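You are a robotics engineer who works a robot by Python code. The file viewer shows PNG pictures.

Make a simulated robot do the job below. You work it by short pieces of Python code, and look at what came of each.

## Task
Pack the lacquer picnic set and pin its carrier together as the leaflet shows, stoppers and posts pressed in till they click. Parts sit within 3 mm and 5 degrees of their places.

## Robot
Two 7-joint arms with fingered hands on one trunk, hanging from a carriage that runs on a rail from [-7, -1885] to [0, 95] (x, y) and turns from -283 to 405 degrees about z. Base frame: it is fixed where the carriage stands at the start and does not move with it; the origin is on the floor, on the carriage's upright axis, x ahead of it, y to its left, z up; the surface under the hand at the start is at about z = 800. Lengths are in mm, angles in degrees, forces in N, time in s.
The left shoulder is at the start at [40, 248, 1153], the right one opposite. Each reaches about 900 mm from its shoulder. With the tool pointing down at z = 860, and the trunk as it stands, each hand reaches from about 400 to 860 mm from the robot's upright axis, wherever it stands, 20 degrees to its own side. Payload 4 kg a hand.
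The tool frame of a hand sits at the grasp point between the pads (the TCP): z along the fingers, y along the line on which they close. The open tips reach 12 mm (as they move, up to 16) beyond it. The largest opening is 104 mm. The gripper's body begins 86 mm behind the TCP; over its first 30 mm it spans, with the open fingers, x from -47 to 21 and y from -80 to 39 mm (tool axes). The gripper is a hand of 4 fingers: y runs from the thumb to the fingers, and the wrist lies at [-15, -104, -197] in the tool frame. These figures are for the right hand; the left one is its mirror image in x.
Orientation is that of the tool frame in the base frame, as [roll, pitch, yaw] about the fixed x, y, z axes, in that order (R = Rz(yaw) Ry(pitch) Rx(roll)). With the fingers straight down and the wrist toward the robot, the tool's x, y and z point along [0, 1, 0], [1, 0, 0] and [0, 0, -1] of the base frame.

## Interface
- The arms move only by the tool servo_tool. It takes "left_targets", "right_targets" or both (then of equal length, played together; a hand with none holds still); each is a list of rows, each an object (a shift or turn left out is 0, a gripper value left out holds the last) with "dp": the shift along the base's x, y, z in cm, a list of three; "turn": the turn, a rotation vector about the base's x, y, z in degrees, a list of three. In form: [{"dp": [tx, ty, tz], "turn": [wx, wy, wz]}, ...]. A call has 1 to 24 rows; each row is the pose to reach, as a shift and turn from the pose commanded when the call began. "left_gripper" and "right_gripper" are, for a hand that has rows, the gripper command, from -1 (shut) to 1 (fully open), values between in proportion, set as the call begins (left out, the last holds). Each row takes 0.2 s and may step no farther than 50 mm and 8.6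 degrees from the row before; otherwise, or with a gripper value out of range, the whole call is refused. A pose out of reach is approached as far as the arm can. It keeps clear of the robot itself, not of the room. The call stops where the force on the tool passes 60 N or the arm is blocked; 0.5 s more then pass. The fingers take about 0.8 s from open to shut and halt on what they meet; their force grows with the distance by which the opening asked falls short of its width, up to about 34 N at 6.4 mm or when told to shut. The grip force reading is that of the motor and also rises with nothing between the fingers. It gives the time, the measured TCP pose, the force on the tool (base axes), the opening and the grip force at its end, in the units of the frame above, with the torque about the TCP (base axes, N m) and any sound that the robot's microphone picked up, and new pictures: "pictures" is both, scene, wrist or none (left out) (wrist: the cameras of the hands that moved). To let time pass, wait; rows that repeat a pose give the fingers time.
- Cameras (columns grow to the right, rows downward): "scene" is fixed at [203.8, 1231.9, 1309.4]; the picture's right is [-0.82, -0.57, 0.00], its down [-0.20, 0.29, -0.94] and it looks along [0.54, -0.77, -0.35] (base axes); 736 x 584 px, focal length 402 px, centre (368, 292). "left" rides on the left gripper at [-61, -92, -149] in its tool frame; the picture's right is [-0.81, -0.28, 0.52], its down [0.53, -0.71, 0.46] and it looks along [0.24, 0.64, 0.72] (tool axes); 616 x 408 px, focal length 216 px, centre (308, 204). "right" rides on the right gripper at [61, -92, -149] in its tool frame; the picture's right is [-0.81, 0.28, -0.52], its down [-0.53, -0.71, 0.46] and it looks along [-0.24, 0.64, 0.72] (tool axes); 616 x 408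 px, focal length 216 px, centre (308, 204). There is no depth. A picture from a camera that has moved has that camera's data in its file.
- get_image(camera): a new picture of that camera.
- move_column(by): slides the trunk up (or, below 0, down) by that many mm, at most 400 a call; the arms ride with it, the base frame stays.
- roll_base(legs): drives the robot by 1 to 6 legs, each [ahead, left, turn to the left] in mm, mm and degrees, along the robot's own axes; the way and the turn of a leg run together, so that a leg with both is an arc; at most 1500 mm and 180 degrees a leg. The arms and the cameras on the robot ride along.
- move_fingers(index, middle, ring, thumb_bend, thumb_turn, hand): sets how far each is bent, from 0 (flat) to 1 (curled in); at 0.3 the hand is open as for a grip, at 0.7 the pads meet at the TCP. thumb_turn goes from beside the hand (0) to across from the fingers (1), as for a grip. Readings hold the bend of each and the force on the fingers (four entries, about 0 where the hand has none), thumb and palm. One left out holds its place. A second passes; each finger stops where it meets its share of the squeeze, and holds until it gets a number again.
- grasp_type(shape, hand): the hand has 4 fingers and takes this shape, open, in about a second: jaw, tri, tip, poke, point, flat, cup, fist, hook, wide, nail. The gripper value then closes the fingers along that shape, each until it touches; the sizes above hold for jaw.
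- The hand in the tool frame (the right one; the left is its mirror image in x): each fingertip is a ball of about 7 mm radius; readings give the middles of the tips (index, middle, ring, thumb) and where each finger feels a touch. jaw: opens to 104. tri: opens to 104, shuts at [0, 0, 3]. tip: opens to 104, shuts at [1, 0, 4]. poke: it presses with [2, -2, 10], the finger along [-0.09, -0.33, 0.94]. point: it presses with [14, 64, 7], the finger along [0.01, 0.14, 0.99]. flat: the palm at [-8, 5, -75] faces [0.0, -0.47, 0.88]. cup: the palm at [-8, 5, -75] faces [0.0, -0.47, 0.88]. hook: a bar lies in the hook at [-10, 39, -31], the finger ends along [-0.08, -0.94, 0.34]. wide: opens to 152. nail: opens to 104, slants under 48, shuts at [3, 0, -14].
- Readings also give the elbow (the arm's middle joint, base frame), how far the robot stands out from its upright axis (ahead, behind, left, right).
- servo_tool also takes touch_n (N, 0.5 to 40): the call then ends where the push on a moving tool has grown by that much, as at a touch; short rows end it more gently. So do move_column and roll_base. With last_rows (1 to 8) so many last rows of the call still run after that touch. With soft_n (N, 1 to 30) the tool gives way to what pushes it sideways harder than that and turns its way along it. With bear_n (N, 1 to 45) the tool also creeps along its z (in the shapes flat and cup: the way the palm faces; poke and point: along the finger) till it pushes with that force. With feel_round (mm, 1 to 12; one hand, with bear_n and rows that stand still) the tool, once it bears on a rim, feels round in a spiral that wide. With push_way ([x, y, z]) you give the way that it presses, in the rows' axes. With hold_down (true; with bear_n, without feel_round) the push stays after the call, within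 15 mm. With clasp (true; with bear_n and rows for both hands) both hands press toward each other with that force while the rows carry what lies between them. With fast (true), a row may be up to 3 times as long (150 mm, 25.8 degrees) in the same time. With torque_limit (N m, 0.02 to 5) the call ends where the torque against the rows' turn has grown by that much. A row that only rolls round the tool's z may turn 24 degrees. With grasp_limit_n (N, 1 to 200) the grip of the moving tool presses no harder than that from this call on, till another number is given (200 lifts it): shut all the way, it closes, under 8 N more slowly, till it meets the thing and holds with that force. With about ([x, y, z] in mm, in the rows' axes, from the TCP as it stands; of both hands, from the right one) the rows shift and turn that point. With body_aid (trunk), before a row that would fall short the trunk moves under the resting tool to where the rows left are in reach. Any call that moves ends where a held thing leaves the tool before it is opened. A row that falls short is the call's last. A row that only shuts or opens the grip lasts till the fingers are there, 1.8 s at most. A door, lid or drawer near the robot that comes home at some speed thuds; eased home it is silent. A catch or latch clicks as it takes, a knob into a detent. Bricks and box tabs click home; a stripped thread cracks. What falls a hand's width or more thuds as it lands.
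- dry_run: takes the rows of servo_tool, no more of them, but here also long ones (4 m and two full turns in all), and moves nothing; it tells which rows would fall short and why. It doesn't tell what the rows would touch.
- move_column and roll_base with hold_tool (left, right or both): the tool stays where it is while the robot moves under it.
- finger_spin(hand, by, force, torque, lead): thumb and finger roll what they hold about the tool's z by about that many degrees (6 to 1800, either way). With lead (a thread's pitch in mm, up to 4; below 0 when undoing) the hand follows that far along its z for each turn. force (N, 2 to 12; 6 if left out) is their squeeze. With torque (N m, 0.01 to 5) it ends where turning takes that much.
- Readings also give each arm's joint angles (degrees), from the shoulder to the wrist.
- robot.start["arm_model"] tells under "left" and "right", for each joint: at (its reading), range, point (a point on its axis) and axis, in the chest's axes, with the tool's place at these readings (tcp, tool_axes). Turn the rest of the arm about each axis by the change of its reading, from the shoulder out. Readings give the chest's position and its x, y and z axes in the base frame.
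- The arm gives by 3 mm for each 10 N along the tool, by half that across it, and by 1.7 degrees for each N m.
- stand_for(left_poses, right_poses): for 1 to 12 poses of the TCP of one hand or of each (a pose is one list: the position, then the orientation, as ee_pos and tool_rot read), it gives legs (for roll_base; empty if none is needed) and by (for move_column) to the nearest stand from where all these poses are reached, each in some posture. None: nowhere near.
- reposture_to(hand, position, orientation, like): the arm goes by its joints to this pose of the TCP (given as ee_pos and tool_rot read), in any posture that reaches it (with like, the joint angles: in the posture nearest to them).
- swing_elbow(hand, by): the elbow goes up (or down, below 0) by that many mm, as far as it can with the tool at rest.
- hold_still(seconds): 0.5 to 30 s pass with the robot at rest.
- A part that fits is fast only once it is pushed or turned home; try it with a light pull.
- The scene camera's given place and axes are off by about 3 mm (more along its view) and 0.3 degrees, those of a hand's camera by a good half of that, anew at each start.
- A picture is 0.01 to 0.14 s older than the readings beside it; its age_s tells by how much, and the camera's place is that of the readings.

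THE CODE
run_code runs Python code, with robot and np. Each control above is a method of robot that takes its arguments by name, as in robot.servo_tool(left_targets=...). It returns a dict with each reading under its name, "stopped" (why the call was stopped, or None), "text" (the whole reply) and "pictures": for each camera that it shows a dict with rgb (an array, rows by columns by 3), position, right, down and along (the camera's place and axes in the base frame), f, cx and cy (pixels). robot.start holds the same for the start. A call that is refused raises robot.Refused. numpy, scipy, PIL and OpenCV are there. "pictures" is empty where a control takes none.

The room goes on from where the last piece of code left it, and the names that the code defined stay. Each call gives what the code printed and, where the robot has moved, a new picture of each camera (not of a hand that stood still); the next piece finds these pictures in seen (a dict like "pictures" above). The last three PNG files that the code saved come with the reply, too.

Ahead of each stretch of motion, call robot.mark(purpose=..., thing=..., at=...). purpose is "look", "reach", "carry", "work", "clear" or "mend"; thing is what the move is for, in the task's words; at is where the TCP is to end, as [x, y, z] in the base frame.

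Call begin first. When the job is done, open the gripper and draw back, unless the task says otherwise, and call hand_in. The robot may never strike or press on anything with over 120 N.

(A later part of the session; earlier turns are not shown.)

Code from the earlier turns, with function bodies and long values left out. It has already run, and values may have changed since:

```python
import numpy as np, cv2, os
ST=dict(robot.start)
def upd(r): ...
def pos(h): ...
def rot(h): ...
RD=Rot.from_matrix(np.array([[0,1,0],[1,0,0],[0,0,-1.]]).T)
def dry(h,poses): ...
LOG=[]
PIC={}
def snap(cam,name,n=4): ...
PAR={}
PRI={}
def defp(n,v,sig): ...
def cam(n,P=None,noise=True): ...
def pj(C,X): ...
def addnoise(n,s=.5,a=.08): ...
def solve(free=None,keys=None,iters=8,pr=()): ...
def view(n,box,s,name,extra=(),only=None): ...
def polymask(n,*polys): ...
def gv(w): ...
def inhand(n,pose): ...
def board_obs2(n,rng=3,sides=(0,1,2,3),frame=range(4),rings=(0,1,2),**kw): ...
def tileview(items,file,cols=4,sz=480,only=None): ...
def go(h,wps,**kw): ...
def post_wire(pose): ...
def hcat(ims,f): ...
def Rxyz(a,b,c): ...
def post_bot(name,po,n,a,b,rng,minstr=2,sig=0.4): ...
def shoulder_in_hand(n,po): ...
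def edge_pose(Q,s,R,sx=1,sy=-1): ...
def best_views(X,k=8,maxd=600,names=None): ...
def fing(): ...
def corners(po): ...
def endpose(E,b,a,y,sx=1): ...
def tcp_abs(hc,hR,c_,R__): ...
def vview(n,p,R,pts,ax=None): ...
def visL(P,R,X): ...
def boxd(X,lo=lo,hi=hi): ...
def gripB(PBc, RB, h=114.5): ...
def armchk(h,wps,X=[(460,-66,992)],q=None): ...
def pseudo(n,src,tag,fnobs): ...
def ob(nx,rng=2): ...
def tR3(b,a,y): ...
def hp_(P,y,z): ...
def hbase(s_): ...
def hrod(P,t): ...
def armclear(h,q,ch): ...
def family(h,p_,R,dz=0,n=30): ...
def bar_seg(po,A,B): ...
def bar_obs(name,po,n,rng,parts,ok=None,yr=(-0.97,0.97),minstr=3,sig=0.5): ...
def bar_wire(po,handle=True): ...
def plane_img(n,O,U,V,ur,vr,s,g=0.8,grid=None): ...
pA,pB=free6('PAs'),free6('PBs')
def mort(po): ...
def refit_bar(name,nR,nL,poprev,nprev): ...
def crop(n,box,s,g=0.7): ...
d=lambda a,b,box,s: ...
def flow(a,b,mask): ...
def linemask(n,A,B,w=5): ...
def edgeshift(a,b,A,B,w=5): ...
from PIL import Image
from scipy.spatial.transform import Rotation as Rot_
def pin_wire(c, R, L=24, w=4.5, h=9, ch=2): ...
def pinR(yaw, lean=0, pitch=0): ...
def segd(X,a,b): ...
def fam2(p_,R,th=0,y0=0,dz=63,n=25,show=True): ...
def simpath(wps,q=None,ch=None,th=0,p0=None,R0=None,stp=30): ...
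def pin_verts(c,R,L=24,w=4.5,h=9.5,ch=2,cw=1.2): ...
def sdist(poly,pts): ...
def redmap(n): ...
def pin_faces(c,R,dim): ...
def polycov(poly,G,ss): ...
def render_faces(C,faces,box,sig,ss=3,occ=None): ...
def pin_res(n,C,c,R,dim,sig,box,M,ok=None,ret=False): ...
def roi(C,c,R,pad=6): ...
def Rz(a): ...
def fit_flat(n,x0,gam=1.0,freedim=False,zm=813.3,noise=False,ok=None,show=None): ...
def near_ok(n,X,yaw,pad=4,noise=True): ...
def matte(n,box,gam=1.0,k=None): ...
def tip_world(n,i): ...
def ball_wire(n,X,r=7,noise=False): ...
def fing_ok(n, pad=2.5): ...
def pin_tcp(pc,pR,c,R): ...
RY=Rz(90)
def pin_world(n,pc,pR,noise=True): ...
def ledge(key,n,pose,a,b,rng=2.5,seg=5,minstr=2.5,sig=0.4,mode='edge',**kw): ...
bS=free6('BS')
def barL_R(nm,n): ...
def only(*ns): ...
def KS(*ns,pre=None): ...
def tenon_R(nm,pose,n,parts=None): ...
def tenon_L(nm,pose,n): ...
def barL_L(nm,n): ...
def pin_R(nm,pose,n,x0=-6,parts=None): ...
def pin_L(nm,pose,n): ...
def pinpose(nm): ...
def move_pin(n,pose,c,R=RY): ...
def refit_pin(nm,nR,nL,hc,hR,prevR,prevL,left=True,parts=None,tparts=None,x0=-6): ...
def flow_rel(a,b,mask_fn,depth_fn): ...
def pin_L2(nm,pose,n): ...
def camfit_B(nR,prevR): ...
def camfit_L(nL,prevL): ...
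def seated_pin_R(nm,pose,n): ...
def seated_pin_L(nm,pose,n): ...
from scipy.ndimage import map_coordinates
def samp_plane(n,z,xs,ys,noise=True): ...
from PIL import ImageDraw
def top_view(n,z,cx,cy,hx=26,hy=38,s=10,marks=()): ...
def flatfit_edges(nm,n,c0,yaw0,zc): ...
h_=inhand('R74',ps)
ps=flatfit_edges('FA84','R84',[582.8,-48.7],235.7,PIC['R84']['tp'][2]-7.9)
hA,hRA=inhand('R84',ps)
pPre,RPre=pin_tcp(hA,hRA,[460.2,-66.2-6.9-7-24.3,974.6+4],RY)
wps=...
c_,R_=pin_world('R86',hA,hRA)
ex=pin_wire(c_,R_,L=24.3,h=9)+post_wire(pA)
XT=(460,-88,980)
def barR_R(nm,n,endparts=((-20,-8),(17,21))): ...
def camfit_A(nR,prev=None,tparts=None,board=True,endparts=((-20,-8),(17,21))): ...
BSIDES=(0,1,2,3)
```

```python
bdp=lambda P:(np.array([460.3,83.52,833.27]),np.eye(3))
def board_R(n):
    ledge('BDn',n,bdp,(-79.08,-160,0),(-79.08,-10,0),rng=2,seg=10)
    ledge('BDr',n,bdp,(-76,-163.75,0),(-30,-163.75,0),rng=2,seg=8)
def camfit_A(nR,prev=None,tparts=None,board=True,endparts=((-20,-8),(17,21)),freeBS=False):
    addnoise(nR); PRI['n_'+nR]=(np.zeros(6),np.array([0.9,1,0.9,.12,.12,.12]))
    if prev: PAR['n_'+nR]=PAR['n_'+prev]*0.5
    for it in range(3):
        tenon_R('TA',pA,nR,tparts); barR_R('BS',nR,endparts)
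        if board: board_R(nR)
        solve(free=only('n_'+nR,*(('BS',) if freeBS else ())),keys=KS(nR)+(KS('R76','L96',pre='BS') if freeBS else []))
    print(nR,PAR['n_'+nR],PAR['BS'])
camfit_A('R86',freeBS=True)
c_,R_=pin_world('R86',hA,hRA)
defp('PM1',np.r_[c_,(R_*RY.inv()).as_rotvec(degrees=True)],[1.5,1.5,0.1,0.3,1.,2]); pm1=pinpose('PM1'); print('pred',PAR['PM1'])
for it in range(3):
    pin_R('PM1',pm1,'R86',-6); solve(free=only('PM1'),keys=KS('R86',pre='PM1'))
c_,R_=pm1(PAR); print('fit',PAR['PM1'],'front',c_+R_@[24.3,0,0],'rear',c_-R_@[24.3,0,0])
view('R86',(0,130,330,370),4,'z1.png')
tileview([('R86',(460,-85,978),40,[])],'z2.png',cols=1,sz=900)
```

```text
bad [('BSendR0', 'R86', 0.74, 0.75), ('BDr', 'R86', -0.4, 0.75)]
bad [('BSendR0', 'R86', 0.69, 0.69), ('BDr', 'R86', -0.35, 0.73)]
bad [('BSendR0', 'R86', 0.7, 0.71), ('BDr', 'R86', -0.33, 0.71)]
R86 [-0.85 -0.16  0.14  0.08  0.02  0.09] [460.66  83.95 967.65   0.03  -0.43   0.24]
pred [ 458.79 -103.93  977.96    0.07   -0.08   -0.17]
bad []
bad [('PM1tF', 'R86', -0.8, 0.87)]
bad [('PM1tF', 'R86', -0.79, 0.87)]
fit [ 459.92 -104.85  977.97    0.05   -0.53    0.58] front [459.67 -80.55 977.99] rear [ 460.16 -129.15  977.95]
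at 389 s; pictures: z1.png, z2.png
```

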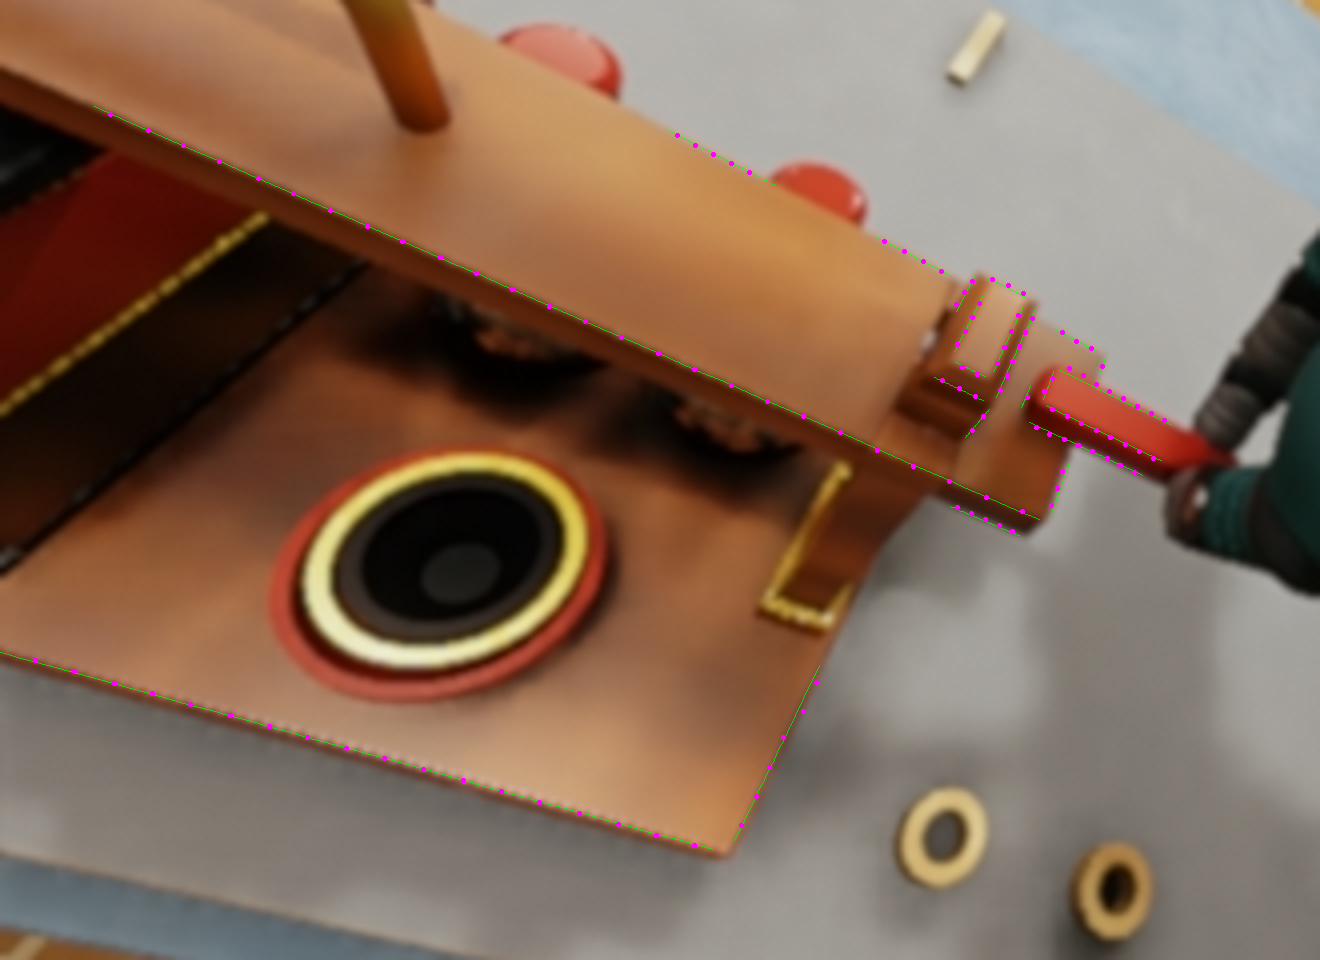

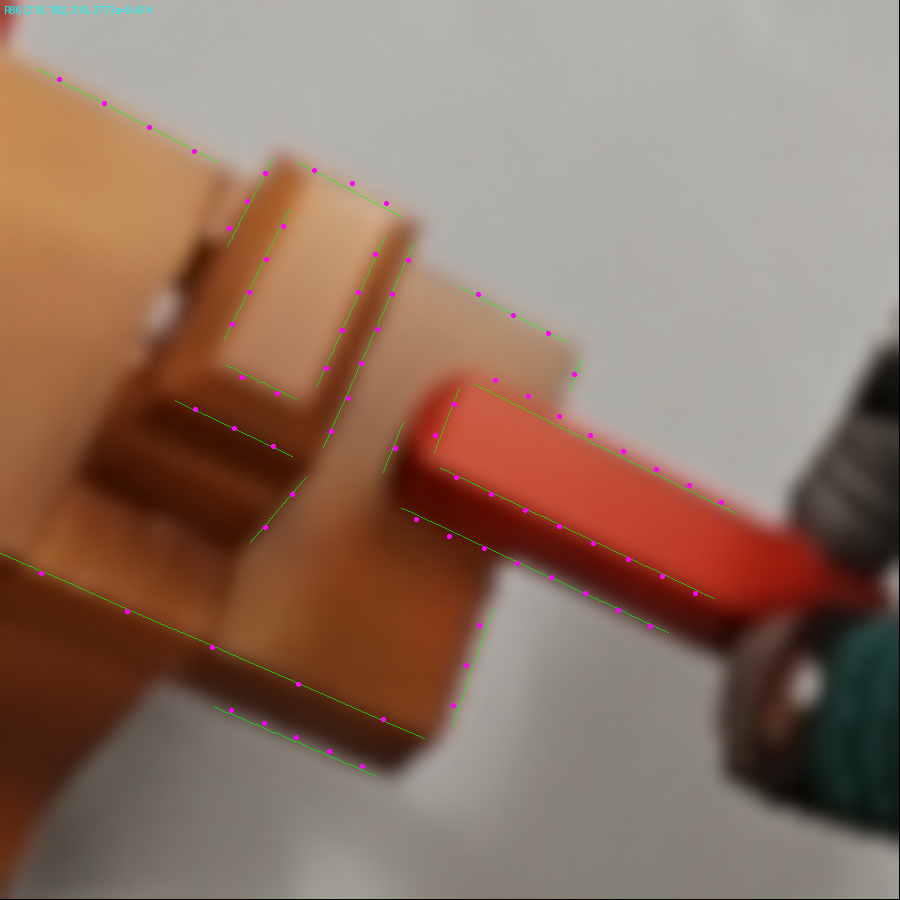

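```python
def prof(n,y,z,xs,noise=True):
    C=cam(n,noise=noise); uv=pj(C,np.c_[xs,np.full_like(xs,y),np.full_like(xs,z)])-0.5
    im=PIC[n]['rgb'].astype(float)
    return np.stack([map_coordinates(im[...,k],[uv[:,1],uv[:,0]],order=3) for k in range(3)],-1)
xs=np.arange(432,489,2.)
np.set_printoptions(linewidth=220)
print(xs.astype(int))
for y,z in [(-59.3,984),(-59.3,981),(-66,990),(-122,982.5),(-127,982.5),(-40,968.3)]:
    a=prof('L102',y,z,xs); print(y,z); print(a[:,0].round().astype(int)); print((a[:,0]-a[:,1]).round().astype(int))
xs2=np.arange(425,495,0.1); zs=np.arange(1015,955,-0.1)
C=cam('L102'); X_,Z_=np.meshgrid(xs2,zs); uv=pj(C,np.stack([X_,np.full_like(X_,-66.),Z_],-1))-0.5
im=PIC['L102']['rgb'].astype(float); a=np.stack([map_coordinates(im[...,k],[uv[...,1],uv[...,0]],order=3) for k in range(3)],-1)
im=Image.fromarray(np.clip(a,0,255).astype(np.uint8)); dr=ImageDraw.Draw(im)
for x in (447.3,460.2,473.1): dr.line([((x-425)*10,0),((x-425)*10,600)],fill=(0,255,255))
im.save('z1.png')
```

```text
[432 434 436 438 440 442 444 446 448 450 452 454 456 458 460 462 464 466 468 470 472 474 476 478 480 482 484 486 488]
-59.3 984
[178 178 178 178 179 180 181 194 182  95  62  79  75  67  83  82  60  70  73  60  74 135 202 192 183 179 178 181 183]
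[17 17 17 16 15 15 17 20 27 36 45 49 48 45 42 41 41 41 44 46 42 33 24 18 16 15 15 16 16]
-59.3 981
[178 178 178 177 179 185 192 206 196 123  83 138 190 113  90 115 133 203 172  68  71 147 206 202 190 190 185 178 180]
[16 16 16 16 18 20 23 28 34 42 47 46 40 34 31 30 32 34 38 41 39 34 28 24 21 19 18 16 15]
-66 990
[178 178 178 179 179 192 199 124  89 154 222 240 217 223 217 226 222 229 228 234 226 184 193 206 184 180 180 180 180]
[16 16 16 16 16 16 17 22 30 39 45 48 50 53 55 57 58 59 59 58 53 43 30 20 16 15 14 15 15]
-122 982.5
[179 180 180 185 205 174  88  51  57  62  87  95 121 175 185 190 189 154  91  85  87  54  65 144 200 187 175 180 180]
[16 16 16 16 17 18 19 20 24 31 38 46 58 72 81 84 80 69 55 45 37 30 23 18 16 15 15 16 15]
-127 982.5
[180 180 179 186 203 156  75  55  60  57  65  65  88 161 184 184 173 135  83  83  78  55  73 136 201 200 177 179 181]
[17 16 16 16 16 18 18 18 21 26 32 40 53 69 80 84 79 66 51 38 31 25 19 16 15 15 15 16 16]
-40 968.3
[177 177 178 188 173 144 149 157 160 161 167 172 178 139 123 130 144 180 204 205 208 205 207 206 201 193 195 195 190]
[16 17 19 26 40 54 64 68 69 69 69 66 61 53 48 46 50 56 63 66 67 68 69 70 69 61 47 32 22]
at 389 s; pictures: z1.png
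```

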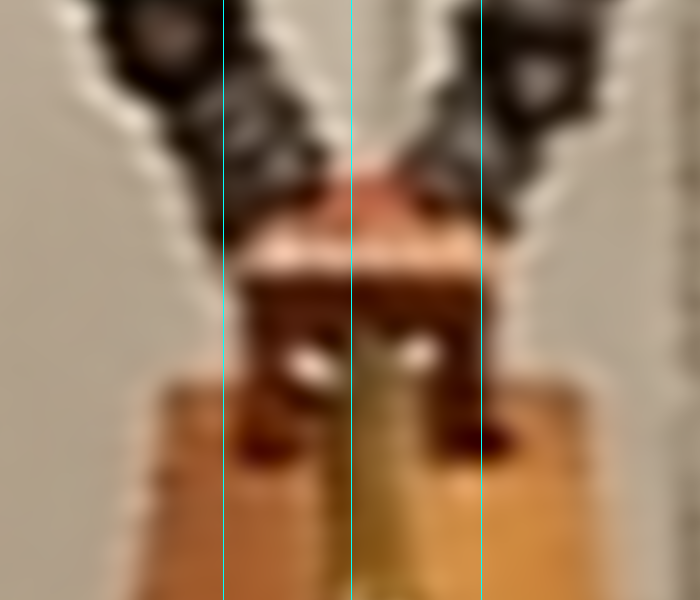

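```python
hA1,hRA1=inhand('R86',pm1)
p_,R_=move_pin('R86',pm1,[460.1,-75.6-24.3,974.8],RY)
print(p_-pos('right'))
r=go('right',[(p_,R_)],step=2.5,touch_n=2.5)
snap('right','R87'); snap('left','L103')
camfit_A('R87','R86')
c_,R_=pin_world('R87',hA1,hRA1)
defp('PM2',np.r_[c_,(R_*RY.inv()).as_rotvec(degrees=True)],[1.5,1.5,0.1,0.3,1.,2]); pm2=pinpose('PM2'); print('pred',PAR['PM2'])
for it in range(3):
    pin_R('PM2',pm2,'R87',-6,('tF','tN','bN','fT')); solve(free=only('PM2'),keys=KS('R87',pre='PM2'))
c_,R_=pm2(PAR); print('fit',PAR['PM2'],'front',c_+R_@[24.3,0,0],'rear',c_-R_@[24.3,0,0])
tileview([('R87',(460,-85,978),40,[])],'z2.png',cols=1,sz=900)
for y,z in [(-59.3,984),(-122,980)]:
    a=prof('L103',y,z,xs); print(y,z); print(a[:,0].round().astype(int)); print((a[:,0]-a[:,1]).round().astype(int))
```

```text
[ 0.09  4.97 -3.14]
right pos [ 459.9 -118.2  981.6] rot [-0.18 -1.79 -5.4 ] F [0.1, 0.7, -0.2] T [0.05, -0.01, -0.01] w 6.7 ff [4.8, 0.0, 0.1, 0.0, 4.8, 0.1] stop None t 389.9
   > right_touch: [[-0.6, 5.0, 4.3], -, -, [0.5, -4.8, 3.6]]
bad [('TAtI', 'R87', -0.79, 0.79), ('TAcI', 'R87', -1.1, 1.12), ('TAvO', 'R87', 1.88, 1.88), ('BDr', 'R87', 0.63, 0.85)]
bad [('TAcI', 'R87', -0.73, 0.73), ('TAvI', 'R87', 1.24, 1.24), ('BDr', 'R87', 0.78, 0.98)]
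bad [('TAcI', 'R87', -0.73, 0.81), ('TAvI', 'R87', 1.38, 1.38), ('BDr', 'R87', 0.89, 1.06)]
R87 [ 0.6   0.52  0.59 -0.17  0.07 -0.08] [460.66  83.95 967.65   0.03  -0.43   0.24]
pred [ 462.54 -101.13  974.22   -0.24    0.12    0.02]
bad []
bad [('PM2tF', 'R87', -0.67, 0.71)]
bad [('PM2tF', 'R87', -0.92, 1.04)]
fit [ 460.49 -101.14  974.23   -0.23    0.03    0.38] front [460.33 -76.84 974.14] rear [ 460.66 -125.43  974.33]
-59.3 984
[175 175 174 175 176 177 197 216 155  81  64  76  69  64  83  83  62  66  79  73  77 143 206 194 179 178 178 180 182]
[16 16 16 16 17 16 17 21 28 38 46 49 47 44 42 43 45 49 51 49 43 34 23 18 17 16 16 15 15]
-122 980
[175 177 177 189 205 155  73  47  90 135 168 165 151 149 163 165 168 180 183 200 198 140  72  88 179 202 181 181 183]
[16 16 16 16 16 16 19 24 30 37 42 45 46 48 52 54 55 54 53 52 50 45 35 26 20 16 15 15 15]
at 390 s; pictures: scene, right, z2.png
```

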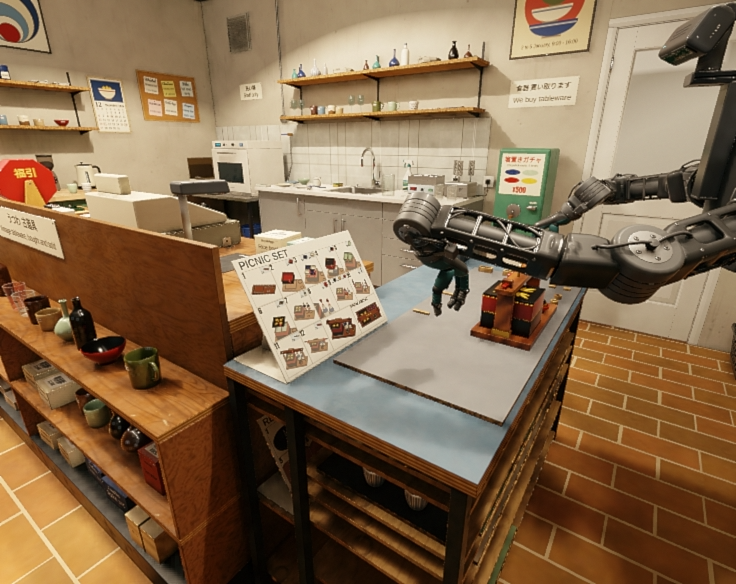

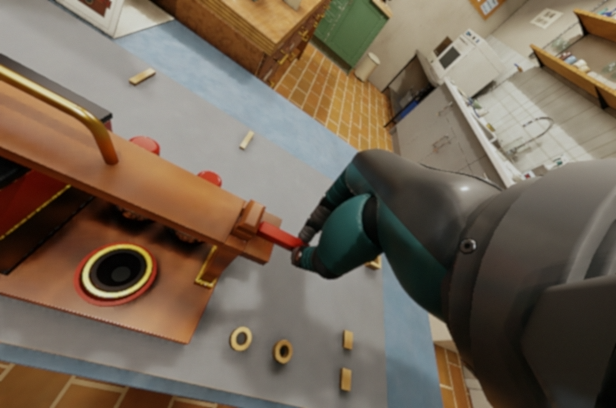

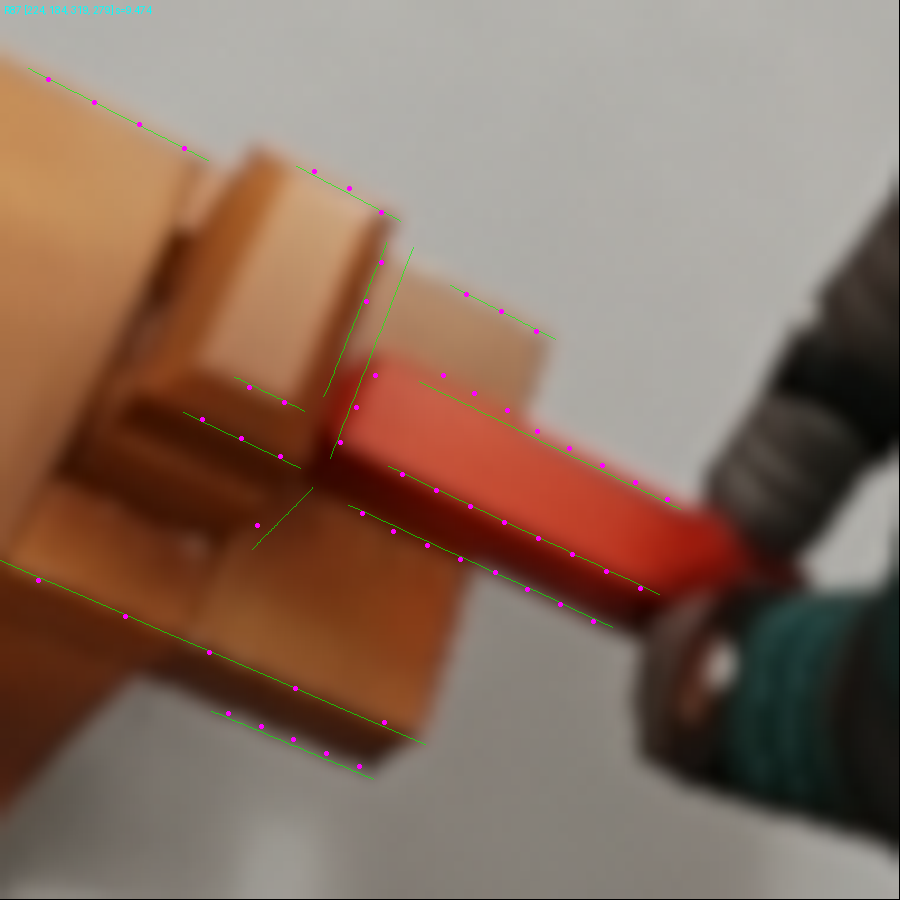

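```python
snap('right','R88'); snap('left','L104')
for n in ('R86','R87','R88'):
    P_=PIC[n]; print(n,P_['tp'],P_['position'],P_['tR'].inv().apply(np.array(P_['position'])-P_['tp']),P_['age_s'])
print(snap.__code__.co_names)
box=(220,185,330,280)
hcat([crop('R86',box,5),crop('R87',box,5),crop('R88',box,5)],'z1.png')
```

```text
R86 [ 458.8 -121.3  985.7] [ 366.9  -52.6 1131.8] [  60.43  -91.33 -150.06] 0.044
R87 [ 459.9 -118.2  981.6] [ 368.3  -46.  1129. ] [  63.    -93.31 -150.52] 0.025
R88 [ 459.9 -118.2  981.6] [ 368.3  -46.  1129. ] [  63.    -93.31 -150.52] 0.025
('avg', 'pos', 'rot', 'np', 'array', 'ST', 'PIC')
at 390 s; pictures: z1.png
```

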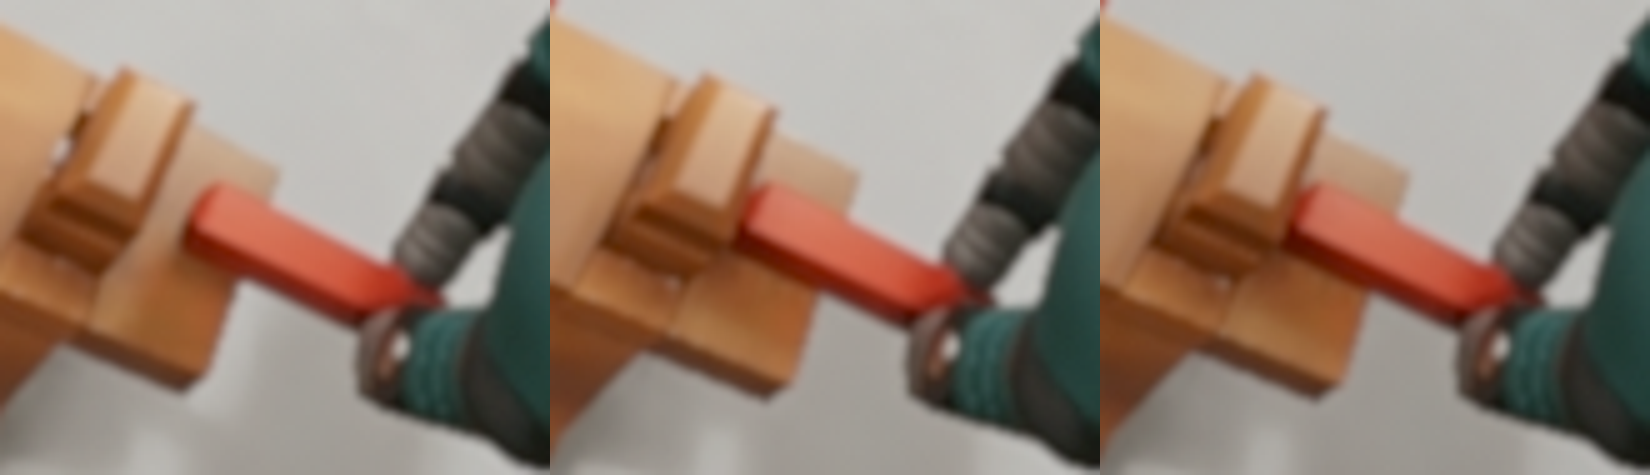

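```python
def camfit_A(nR,init=None,tparts=None,board=True,endparts=((-20,-8),(17,21))):
    addnoise(nR); PRI['n_'+nR]=(np.zeros(6),np.array([1.1,1.5,1.1,.12,.12,.12]))
    PAR['n_'+nR]=np.zeros(6) if init is None else np.r_[init,0,0,0].astype(float)
    for it in range(3):
        tenon_R('TA',pA,nR,tparts); barR_R('BS',nR,endparts)
        if board: board_R(nR)
        solve(free=only('n_'+nR),keys=KS(nR))
    print(nR,PAR['n_'+nR],'cam',cam(nR)[0])
def pin_from_cam(nPrev,pose,n):
    # carry the pin rigidly with the fitted camera
    C0=cam(nPrev); C1=cam(n); c,R=pose(PAR)
    return C1[0]+C1[1].T@(C0[1]@(c-C0[0])), Rot_.from_matrix(C1[1].T@C0[1]@R)
camfit_A('R88',[0,-2,0],tparts=('tN','tO','tI','cF','cN','cO'))
print(cam('R86')[0])
c_,R_=pin_from_cam('R86',pm1,'R88')
defp('PM3',np.r_[c_,(R_*RY.inv()).as_rotvec(degrees=True)],[1.5,1.5,0.1,0.3,1.,2]); pm3=pinpose('PM3'); print('pred',PAR['PM3'])
for it in range(3):
    pin_R('PM3',pm3,'R88',-6,('tF','tN','bN','fT')); solve(free=only('PM3'),keys=KS('R88',pre='PM3'))
c_,R_=pm3(PAR); print('fit',PAR['PM3'],'front',c_+R_@[24.3,0,0],'rear',c_-R_@[24.3,0,0])
tileview([('R88',(460,-85,978),40,[])],'z2.png',cols=1,sz=900)
```

```text
bad [('TAcO', 'R88', 0.56, 0.68)]
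bad [('TAcO', 'R88', 0.71, 0.82), ('BDr', 'R88', -0.37, 0.67)]
bad [('TAcO', 'R88', 0.71, 0.82), ('BDr', 'R88', -0.37, 0.65)]
R88 [ 0.45 -1.65  0.57  0.15 -0.02 -0.01] cam [ 366.63  -46.06 1131.94]
[ 363.87  -51.15 1134.24]
pred [ 460.31 -100.05  974.35    0.16    0.21    0.22]
bad [('PM3tF', 'R88', -0.97, 1.09)]
bad [('PM3tF', 'R88', -0.97, 1.08)]
bad [('PM3tF', 'R88', -0.99, 1.1)]
fit [460.28 -99.93 974.36   0.17   0.2    0.61] front [460.02 -75.63 974.43] rear [ 460.53 -124.23  974.29]
at 390 s; pictures: z2.png
```

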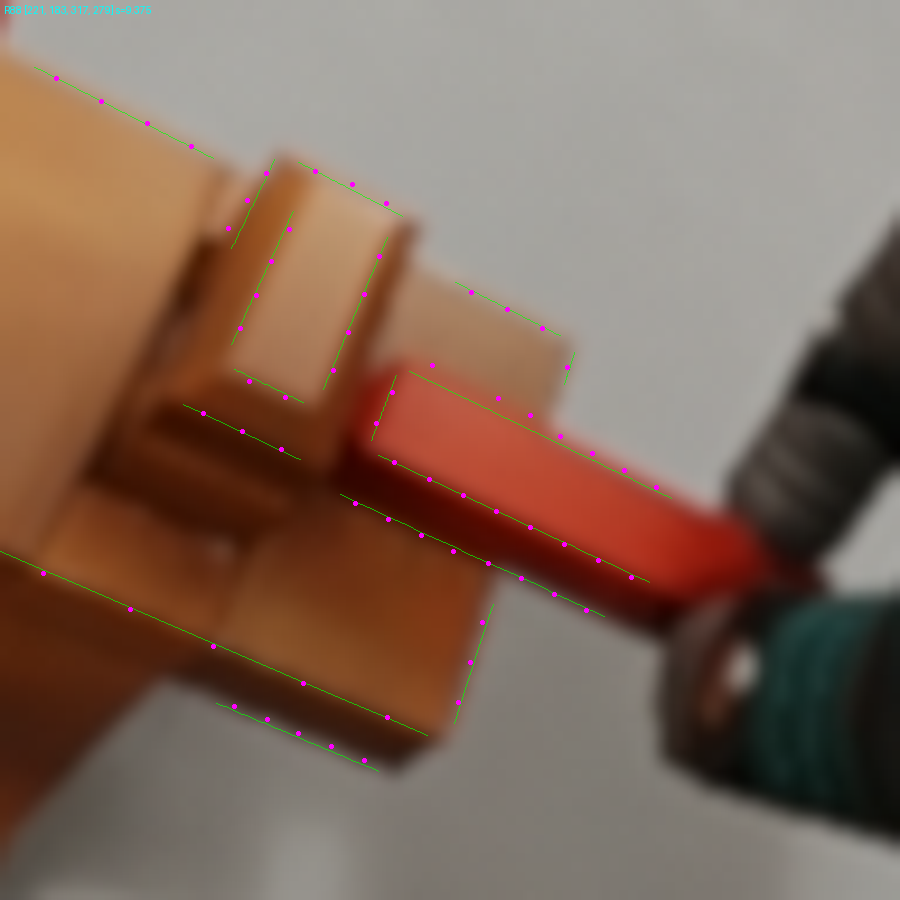

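```python
p=pos('right'); R_=Rot_.from_rotvec([0,0,-0.3],degrees=True)*rot('right')
robot.mark(purpose="work",thing="pin",at=[float(x) for x in p+[0,33.7,0.2]])
r=go('right',[(p+[-0.1,2,0.2],R_),(p+[-0.1,33.7,0.2],R_)],step=3,touch_n=2,blend=1)
snap('right','R89'); snap('left','L105')
camfit_A('R89',[0,0,0],tparts=('cF','cN','cO','vO'),endparts=((-20,-16),))
c_,R_=pin_from_cam('R88',pm3,'R89'); print(c_,(R_*RY.inv()).as_rotvec(degrees=True))
ex=pin_wire([460.2,-66.2,974.4],RY,L=24.3,h=9)
tileview([('R89',(460,-64,978),40,ex),('R89',(460,-64,978),40,[])],'z2.png',cols=2,sz=850)
```

```text
right pos [458.4 -84.1 982.5] rot [-0.08 -1.6  -5.8 ] F [0.3, -0.4, 0.4] T [-0.02, -0.01, 0.0] w 7.5 ff [5.0, 0.1, 0.1, 0.0, 5.1, 0.0] stop None t 392.9
   > right_touch: [[1.2, 5.3, 3.0], -, -, [0.6, -5.0, 2.5]]
bad [('BSendR0', 'R89', 0.74, 0.74)]
bad [('TAcO', 'R89', 0.26, 0.82), ('TAvO', 'R89', 1.08, 1.08)]
bad [('TAcO', 'R89', 0.26, 0.85), ('TAvO', 'R89', 1.0, 1.0)]
R89 [-0.59 -0.43  1.47  0.18 -0.01 -0.03] cam [ 366.94  -11.68 1132.28]
[460.11 -66.37 974.7 ] [0.19 0.19 0.07]
at 393 s; pictures: scene, right, z2.png
```

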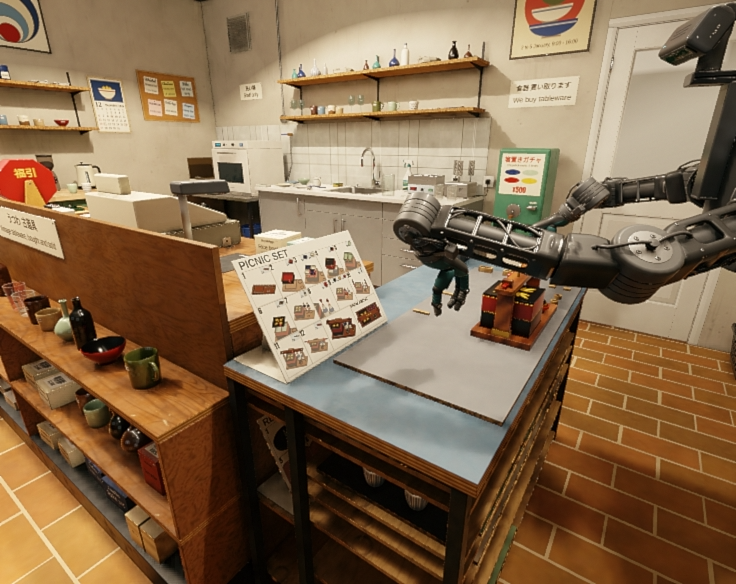

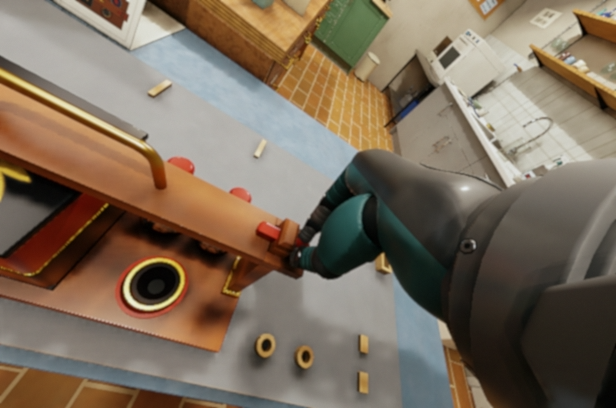

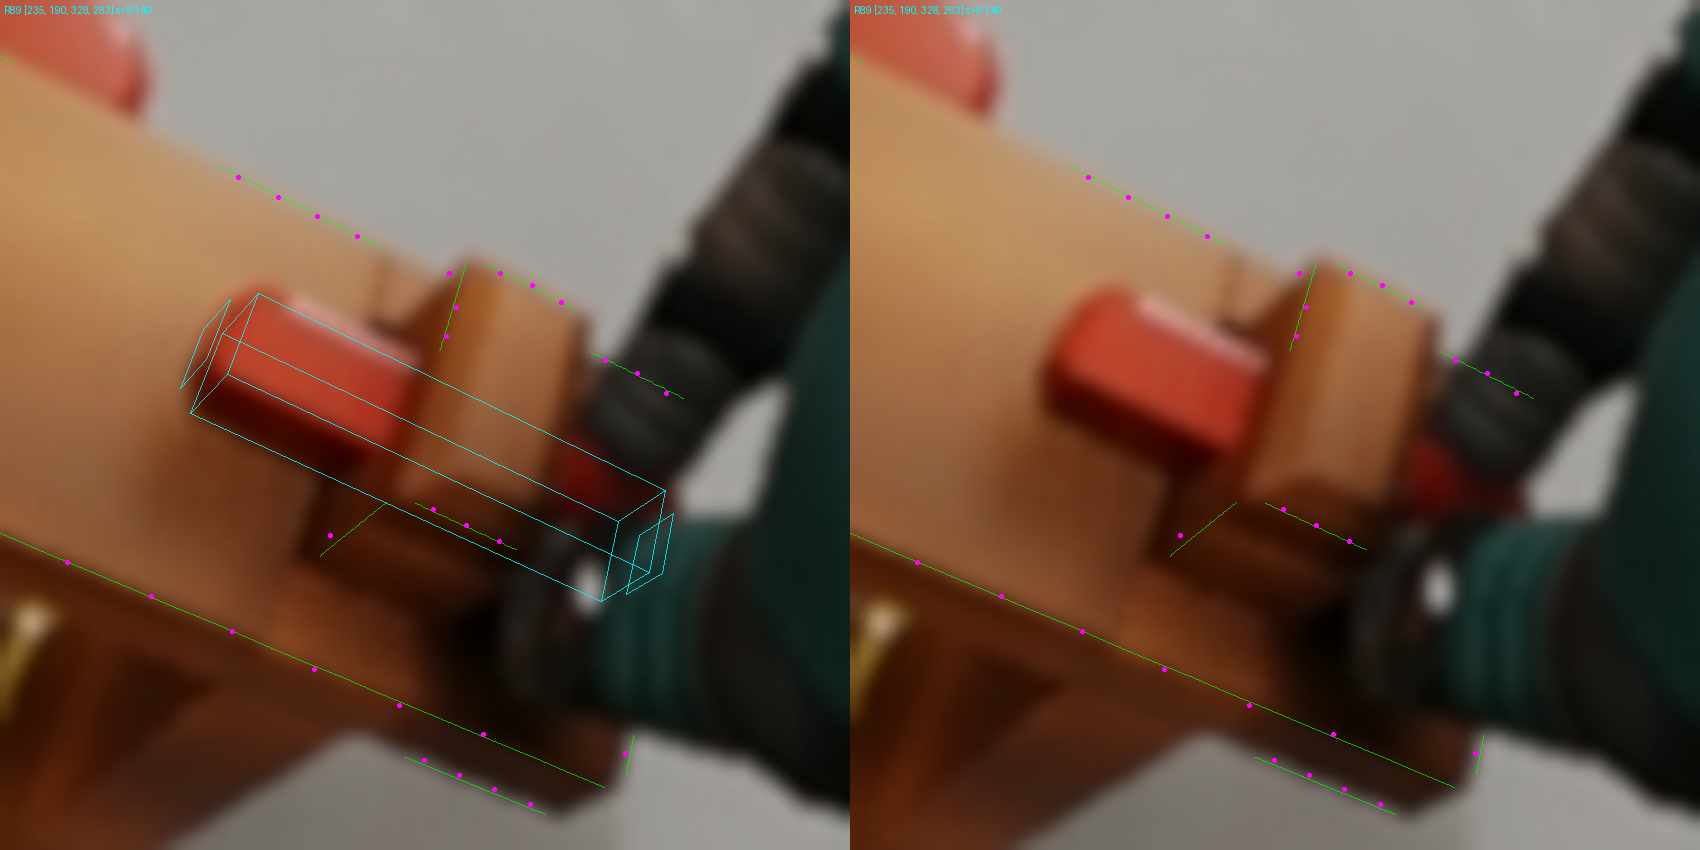

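```python
p=pos('right')
robot.mark(purpose="clear",thing="pin",at=[float(x) for x in p+[0,-14,45]])
rows=[{'dp':[0,0,0]},{'dp':[0,0,0]},{'dp':[0,-0.1,0.2]},{'dp':[0,-0.3,1.0]},{'dp':[0,-0.7,2.5]},{'dp':[0,-1.2,3.9]},{'dp':[0,-1.4,4.5]}]
r=robot.servo_tool(right_targets=rows,right_gripper=gv(34),grasp_limit_n=12); upd(r); LOG.append(r)
print(r['stopped'],r.get('heard'),pos('right'),ST['right_gripper_width'],ST['clock'])
snap('right','R90'); snap('left','L106'); snap('scene','S62')
camfit_A('R90',[0,0,0],tparts=('tN','tO','tI','cF','cN'),endparts=((-20,20),))
hcat([top_view('R90',978.2,460.2,-66.2,marks=[(-4.5,4.5,-22.3,22.3),(-3,3,-24.3,24.3)]),top_view('R90',990.3,460.2,-66.2,marks=[(-9.9,9.9,-4,4),(-12.9,12.9,-6.9,6.9)])],'z1.png')
ys=np.arange(-99,-32,1.0); a=samp_plane('R90',978.2,np.array([459.,460.3,461.6]),ys).mean(0)
print(np.c_[ys,a,a[:,1]/a[:,0]*100].round(0)[np.r_[2:16,50:64]].T)
for yy in (-84,-81,-51,-48):
    xs_=np.arange(450,471,1.0); a=samp_plane('R90',978.2,xs_,np.array([yy-1.,yy,yy+1.])).mean(1)
    print(yy,a[:,0].round(0),'\n   ',a[:,1].round(0))
```

```text
None None [ 459.2  -96.3 1028.6] 33.7 395.5
bad []
bad []
bad []
R90 [-1.24 -1.07  0.93  0.22 -0.04 -0.04] cam [ 366.14  -25.41 1179.05]
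[[-97. -96. -95. -94. -93. -92. -91. -90. -89. -88. -87. -86. -85. -84. -49. -48. -47. -46. -45. -44. -43. -42. -41. -40. -39. -38. -37. -36.]
 [134. 134. 137. 142. 149. 158. 167. 179. 188. 193. 193. 192. 191. 190. 192. 193. 195. 195. 195. 190. 179. 178. 183. 183. 181. 180. 181. 183.]
 [128. 128. 128. 124. 110.  88.  67.  56.  54.  55.  55.  55.  54.  53.  60.  62.  63.  63.  63.  61.  61.  81. 107. 120. 120. 120. 121. 122.]
 [120. 121. 120. 115.  98.  72.  46.  32.  28.  29.  28.  29.  28.  28.  34.  35.  36.  36.  37.  33.  29.  43.  62.  69.  69.  68.  68.  69.]
 [ 96.  95.  94.  87.  74.  56.  40.  31.  29.  28.  29.  29.  28.  28.  31.  32.  32.  32.  32.  32.  34.  46.  59.  65.  67.  67.  67.  67.]]
-84 [116.  92.  77.  85. 115. 155. 180. 189. 191. 192. 190. 189. 187. 187. 188. 180. 168. 161. 157. 156. 156.] 
    [55. 33. 14. 10. 21. 40. 52. 54. 53. 53. 53. 52. 55. 64. 80. 89. 92. 94. 95. 96. 96.]
-81 [111.  90.  74.  78. 105. 146. 173. 184. 185. 184. 184. 182. 180. 181. 183. 177. 164. 156. 153. 153. 154.] 
    [52. 33. 15.  9. 18. 37. 49. 51. 50. 49. 49. 49. 51. 61. 78. 88. 89. 90. 92. 93. 94.]
-51 [110. 106.  92.  70.  63.  87. 134. 172. 186. 188. 189. 190. 189. 188. 184. 181. 183. 187. 185. 182. 182.] 
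    [ 57.  55.  43.  22.   8.  15.  40.  58.  60.  57.  57.  58.  58.  58.  59.  66.  86. 108. 119. 122. 123.]
-48 [114. 111.  96.  74.  66.  87. 134. 175. 191. 193. 193. 194. 194. 193. 190. 187. 189. 191. 187. 184. 182.] 
    [ 60.  58.  45.  23.   8.  15.  43.  65.  66.  62.  61.  62.  62.  62.  63.  70.  90. 111. 121. 123. 123.]
at 396 s; pictures: scene, right, z1.png
```

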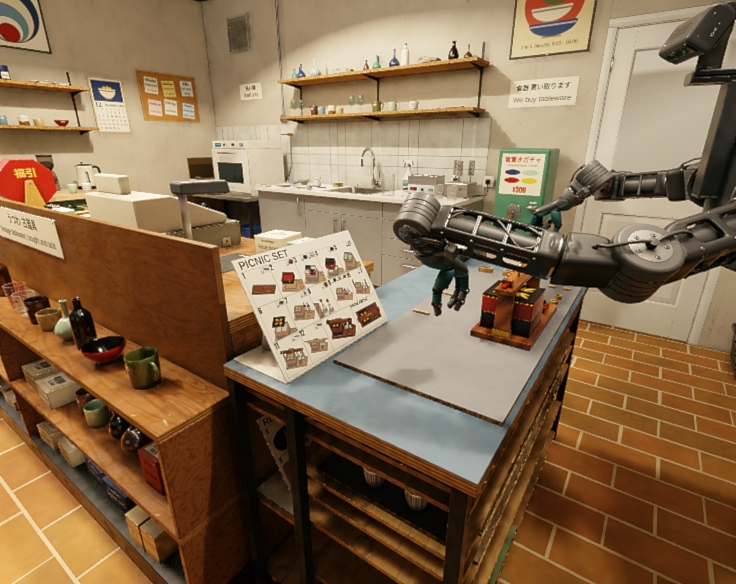

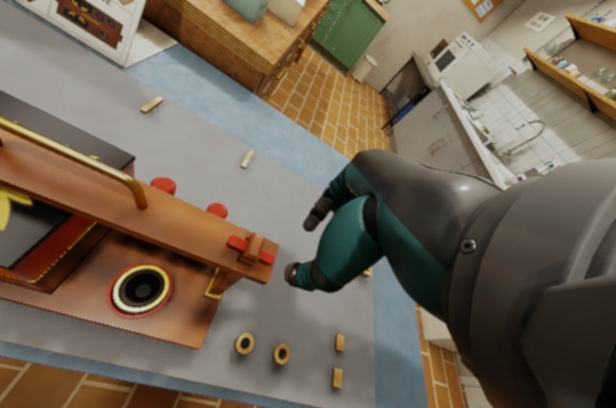

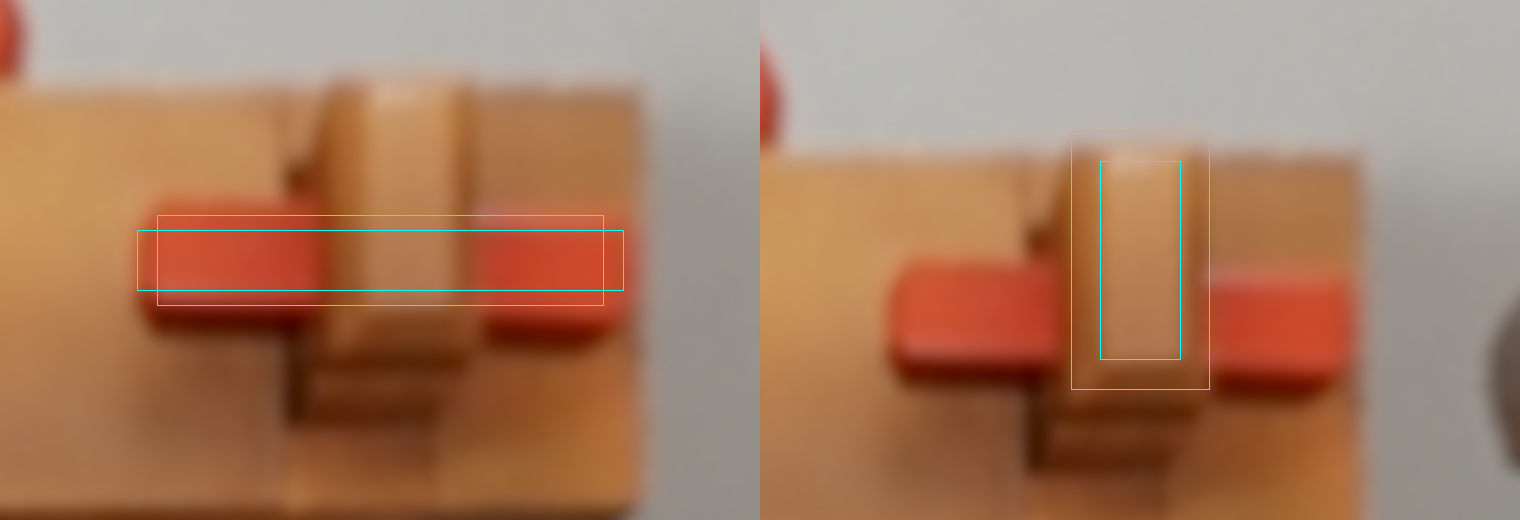

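```python
print([(i,l.get('clock'),l.get('heard')) for i,l in enumerate(LOG) if i>=155])
r_=robot.get_image(camera='scene'); print(list(r_.keys())); print(r_['text'][:500])
r_=robot.dry_run(right_targets=[{'dp':[0,-1,1]}]); print(list(r_.keys())); print(r_['text'][:300])
print([ (l.get('clock'),l.get('heard')) for l in LOG if isinstance(l,dict) and ('pop' in l.get('text','') or 'snap' in l.get('text',''))])
hcat([crop('R90',(0,80,300,370),3,g=0.8),crop('R85',(200,0,500,230),3,g=0.8)],'z1.png')
hcat([crop('L106',(190,60,360,200),5,g=0.8),crop('S62',(455,250,590,360),6.4,g=0.8)],'z2.png')
```

```text
[(155, 338.7, 'pop, pop'), (156, 342.9, None), (157, 345.2, 'snap, snap'), (158, 346.4, None), (159, 349.8, None), (160, 350.7, None), (161, 354.2, None), (162, 356.2, None), (163, 358.1, None), (164, 359.5, None), (165, 363.6, None), (166, 365.0, None), (167, 367.3, None), (168, 369.1, None), (169, 371.5, None), (170, 375.8, None), (171, 377.2, None), (172, 378.5, None), (173, 380.6, None), (174, 382.5, None), (175, 384.1, None), (176, 388.7, None), (177, 389.9, None), (178, 392.9, None), (179, 395.5, None)]
['stopped', 'text', 'taken', 'pictures']
taken
['stopped', 'text', 'every row is in reach', 'right fingertips at the last pose, as now bent (base frame)', 'pictures']
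every row is in reach
right fingertips at the last pose, as now bent (base frame): [[483.0, -110.0, 1035.0], [453.0, -116.0, 1085.0], [448.0, -131.0, 1093.0], [434.0, -105.0, 1034.0]]
[(199.1, 'snap'), (216.0, 'snap'), (284.4, 'snap'), (306.8, 'snap'), (307.8, 'pop'), (310.8, 'snap'), (338.7, 'pop, pop'), (345.2, 'snap, snap')]
Traceback (most recent call last):
  File "code313", line 6, in <module>
    hcat([crop('L106',(190,60,360,200),5,g=0.8),crop('S62',(455,250,590,360),6.4,g=0.8)],'z2.png')
                                                ~~~~^^^^^^^^^^^^^^^^^^^^^^^^^^^^^^^^^^^
  File "code238", line 6, in crop
    return im.resize((im.width*s,im.height*s),Image.BICUBIC)
           ~~~~~~~~~^^^^^^^^^^^^^^^^^^^^^^^^^^^^^^^^^^^^^^^^
TypeError: 'float' object cannot be interpreted as an integer
at 396 s; pictures: scene, z1.png
```

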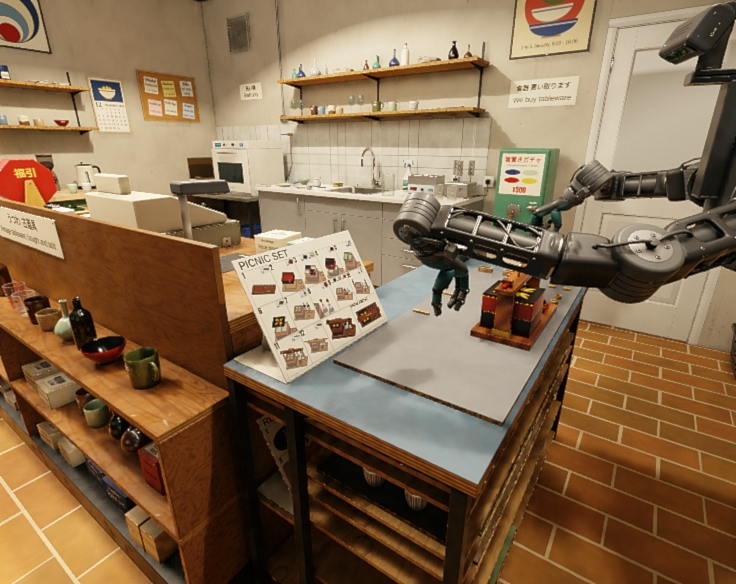

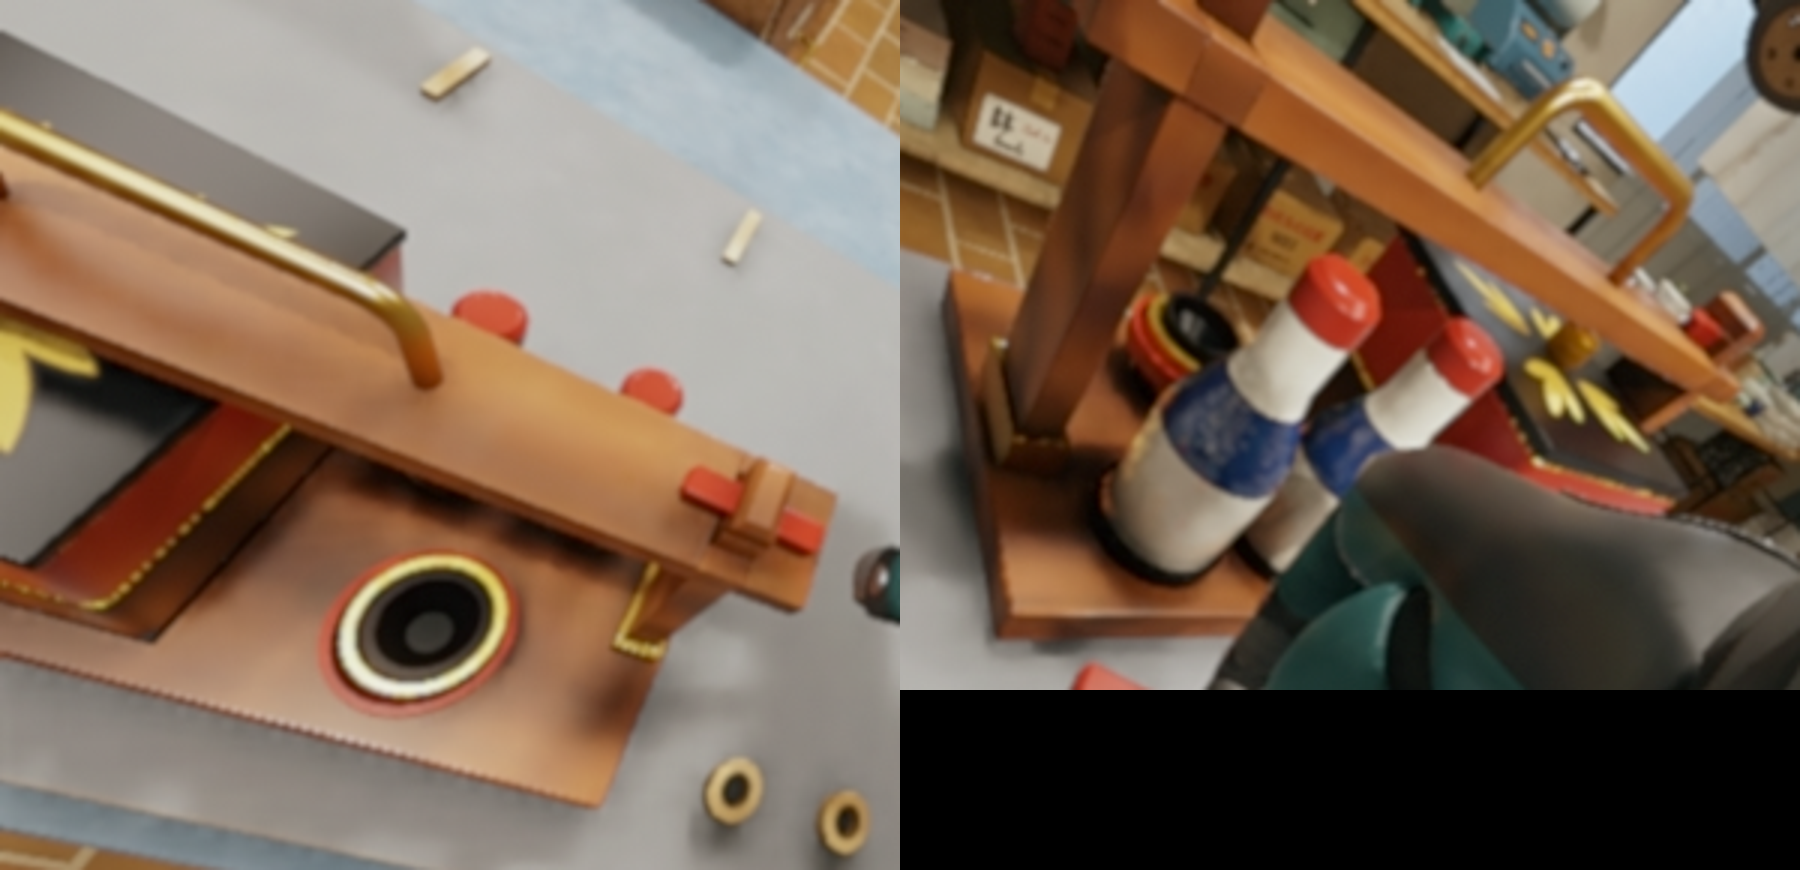

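```python
def circ(c,r,z):
    t=np.linspace(0,2*np.pi,40); return np.c_[c[0]+r*np.cos(t),c[1]+r*np.sin(t),np.full(40,z)]
def sq(c,h,z): return np.array([[c[0]+a*h,c[1]+b*h,z] for a,b in [(-1,-1),(1,-1),(1,1),(-1,1),(-1,-1)]])
print({k:PAR[k] for k in ['stp','CRg5','CGf3','CBi','CRd','CGd','CBd','cring','ring','LIDs','FA','FB','T1s','T2s'] if k in PAR})
ex=[circ((502.7,40.1),10.5,945),circ((502,-20.2),10.5,945),sq((460.7,149.5),64.6,934)]+post_wire(pA)+post_wire(pB)
cr=PAR['CRg5']; 
ex+= [circ((420,11),rr,zz) for rr,zz in [(30,862)]][:0]
for n,box,f in [('R90',(0,80,300,370),'z1.png'),('R85',(200,0,500,230),'z2.png'),('R80',(150,200,470,408),'z3.png')]:
    view(n,box,4,f,extra=ex,only='xx')
```

```text
{'stp': array([11.32, 12.2 , 22.44,  9.03, 24.96,  7.  ]), 'CRg5': array([419.63,  11.68, 833.1 ]), 'CGf3': array([420.59,  10.93, 837.56]), 'CBi': array([14.71]), 'CRd': array([29.79, 24.13, 17.15, 16.  ]), 'CGd': array([23.99, 25.68, 18.36, 12.  ]), 'CBd': array([18.29, 23.48, 16.19,  8.  ]), 'cring': array([-40.26, -73.29,  18.29,   1.53]), 'ring': array([  41.75,  -42.59, -104.58,   26.07,    3.86]), 'LIDs': array([460.69, 149.47, 933.98,  -0.17,  -0.05,  -0.17]), 'FA': array([502.74,  40.13, 832.82]), 'FB': array([501.98, -20.19, 832.94]), 'T1s': array([459.98, 148.55, 833.36,   0.  ,  -0.08,  -0.05]), 'T2s': array([459.77, 149.97, 877.84,   0.  ,  -0.15,  -0.42])}
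at 396 s; pictures: z1.png, z2.png, z3.png
```

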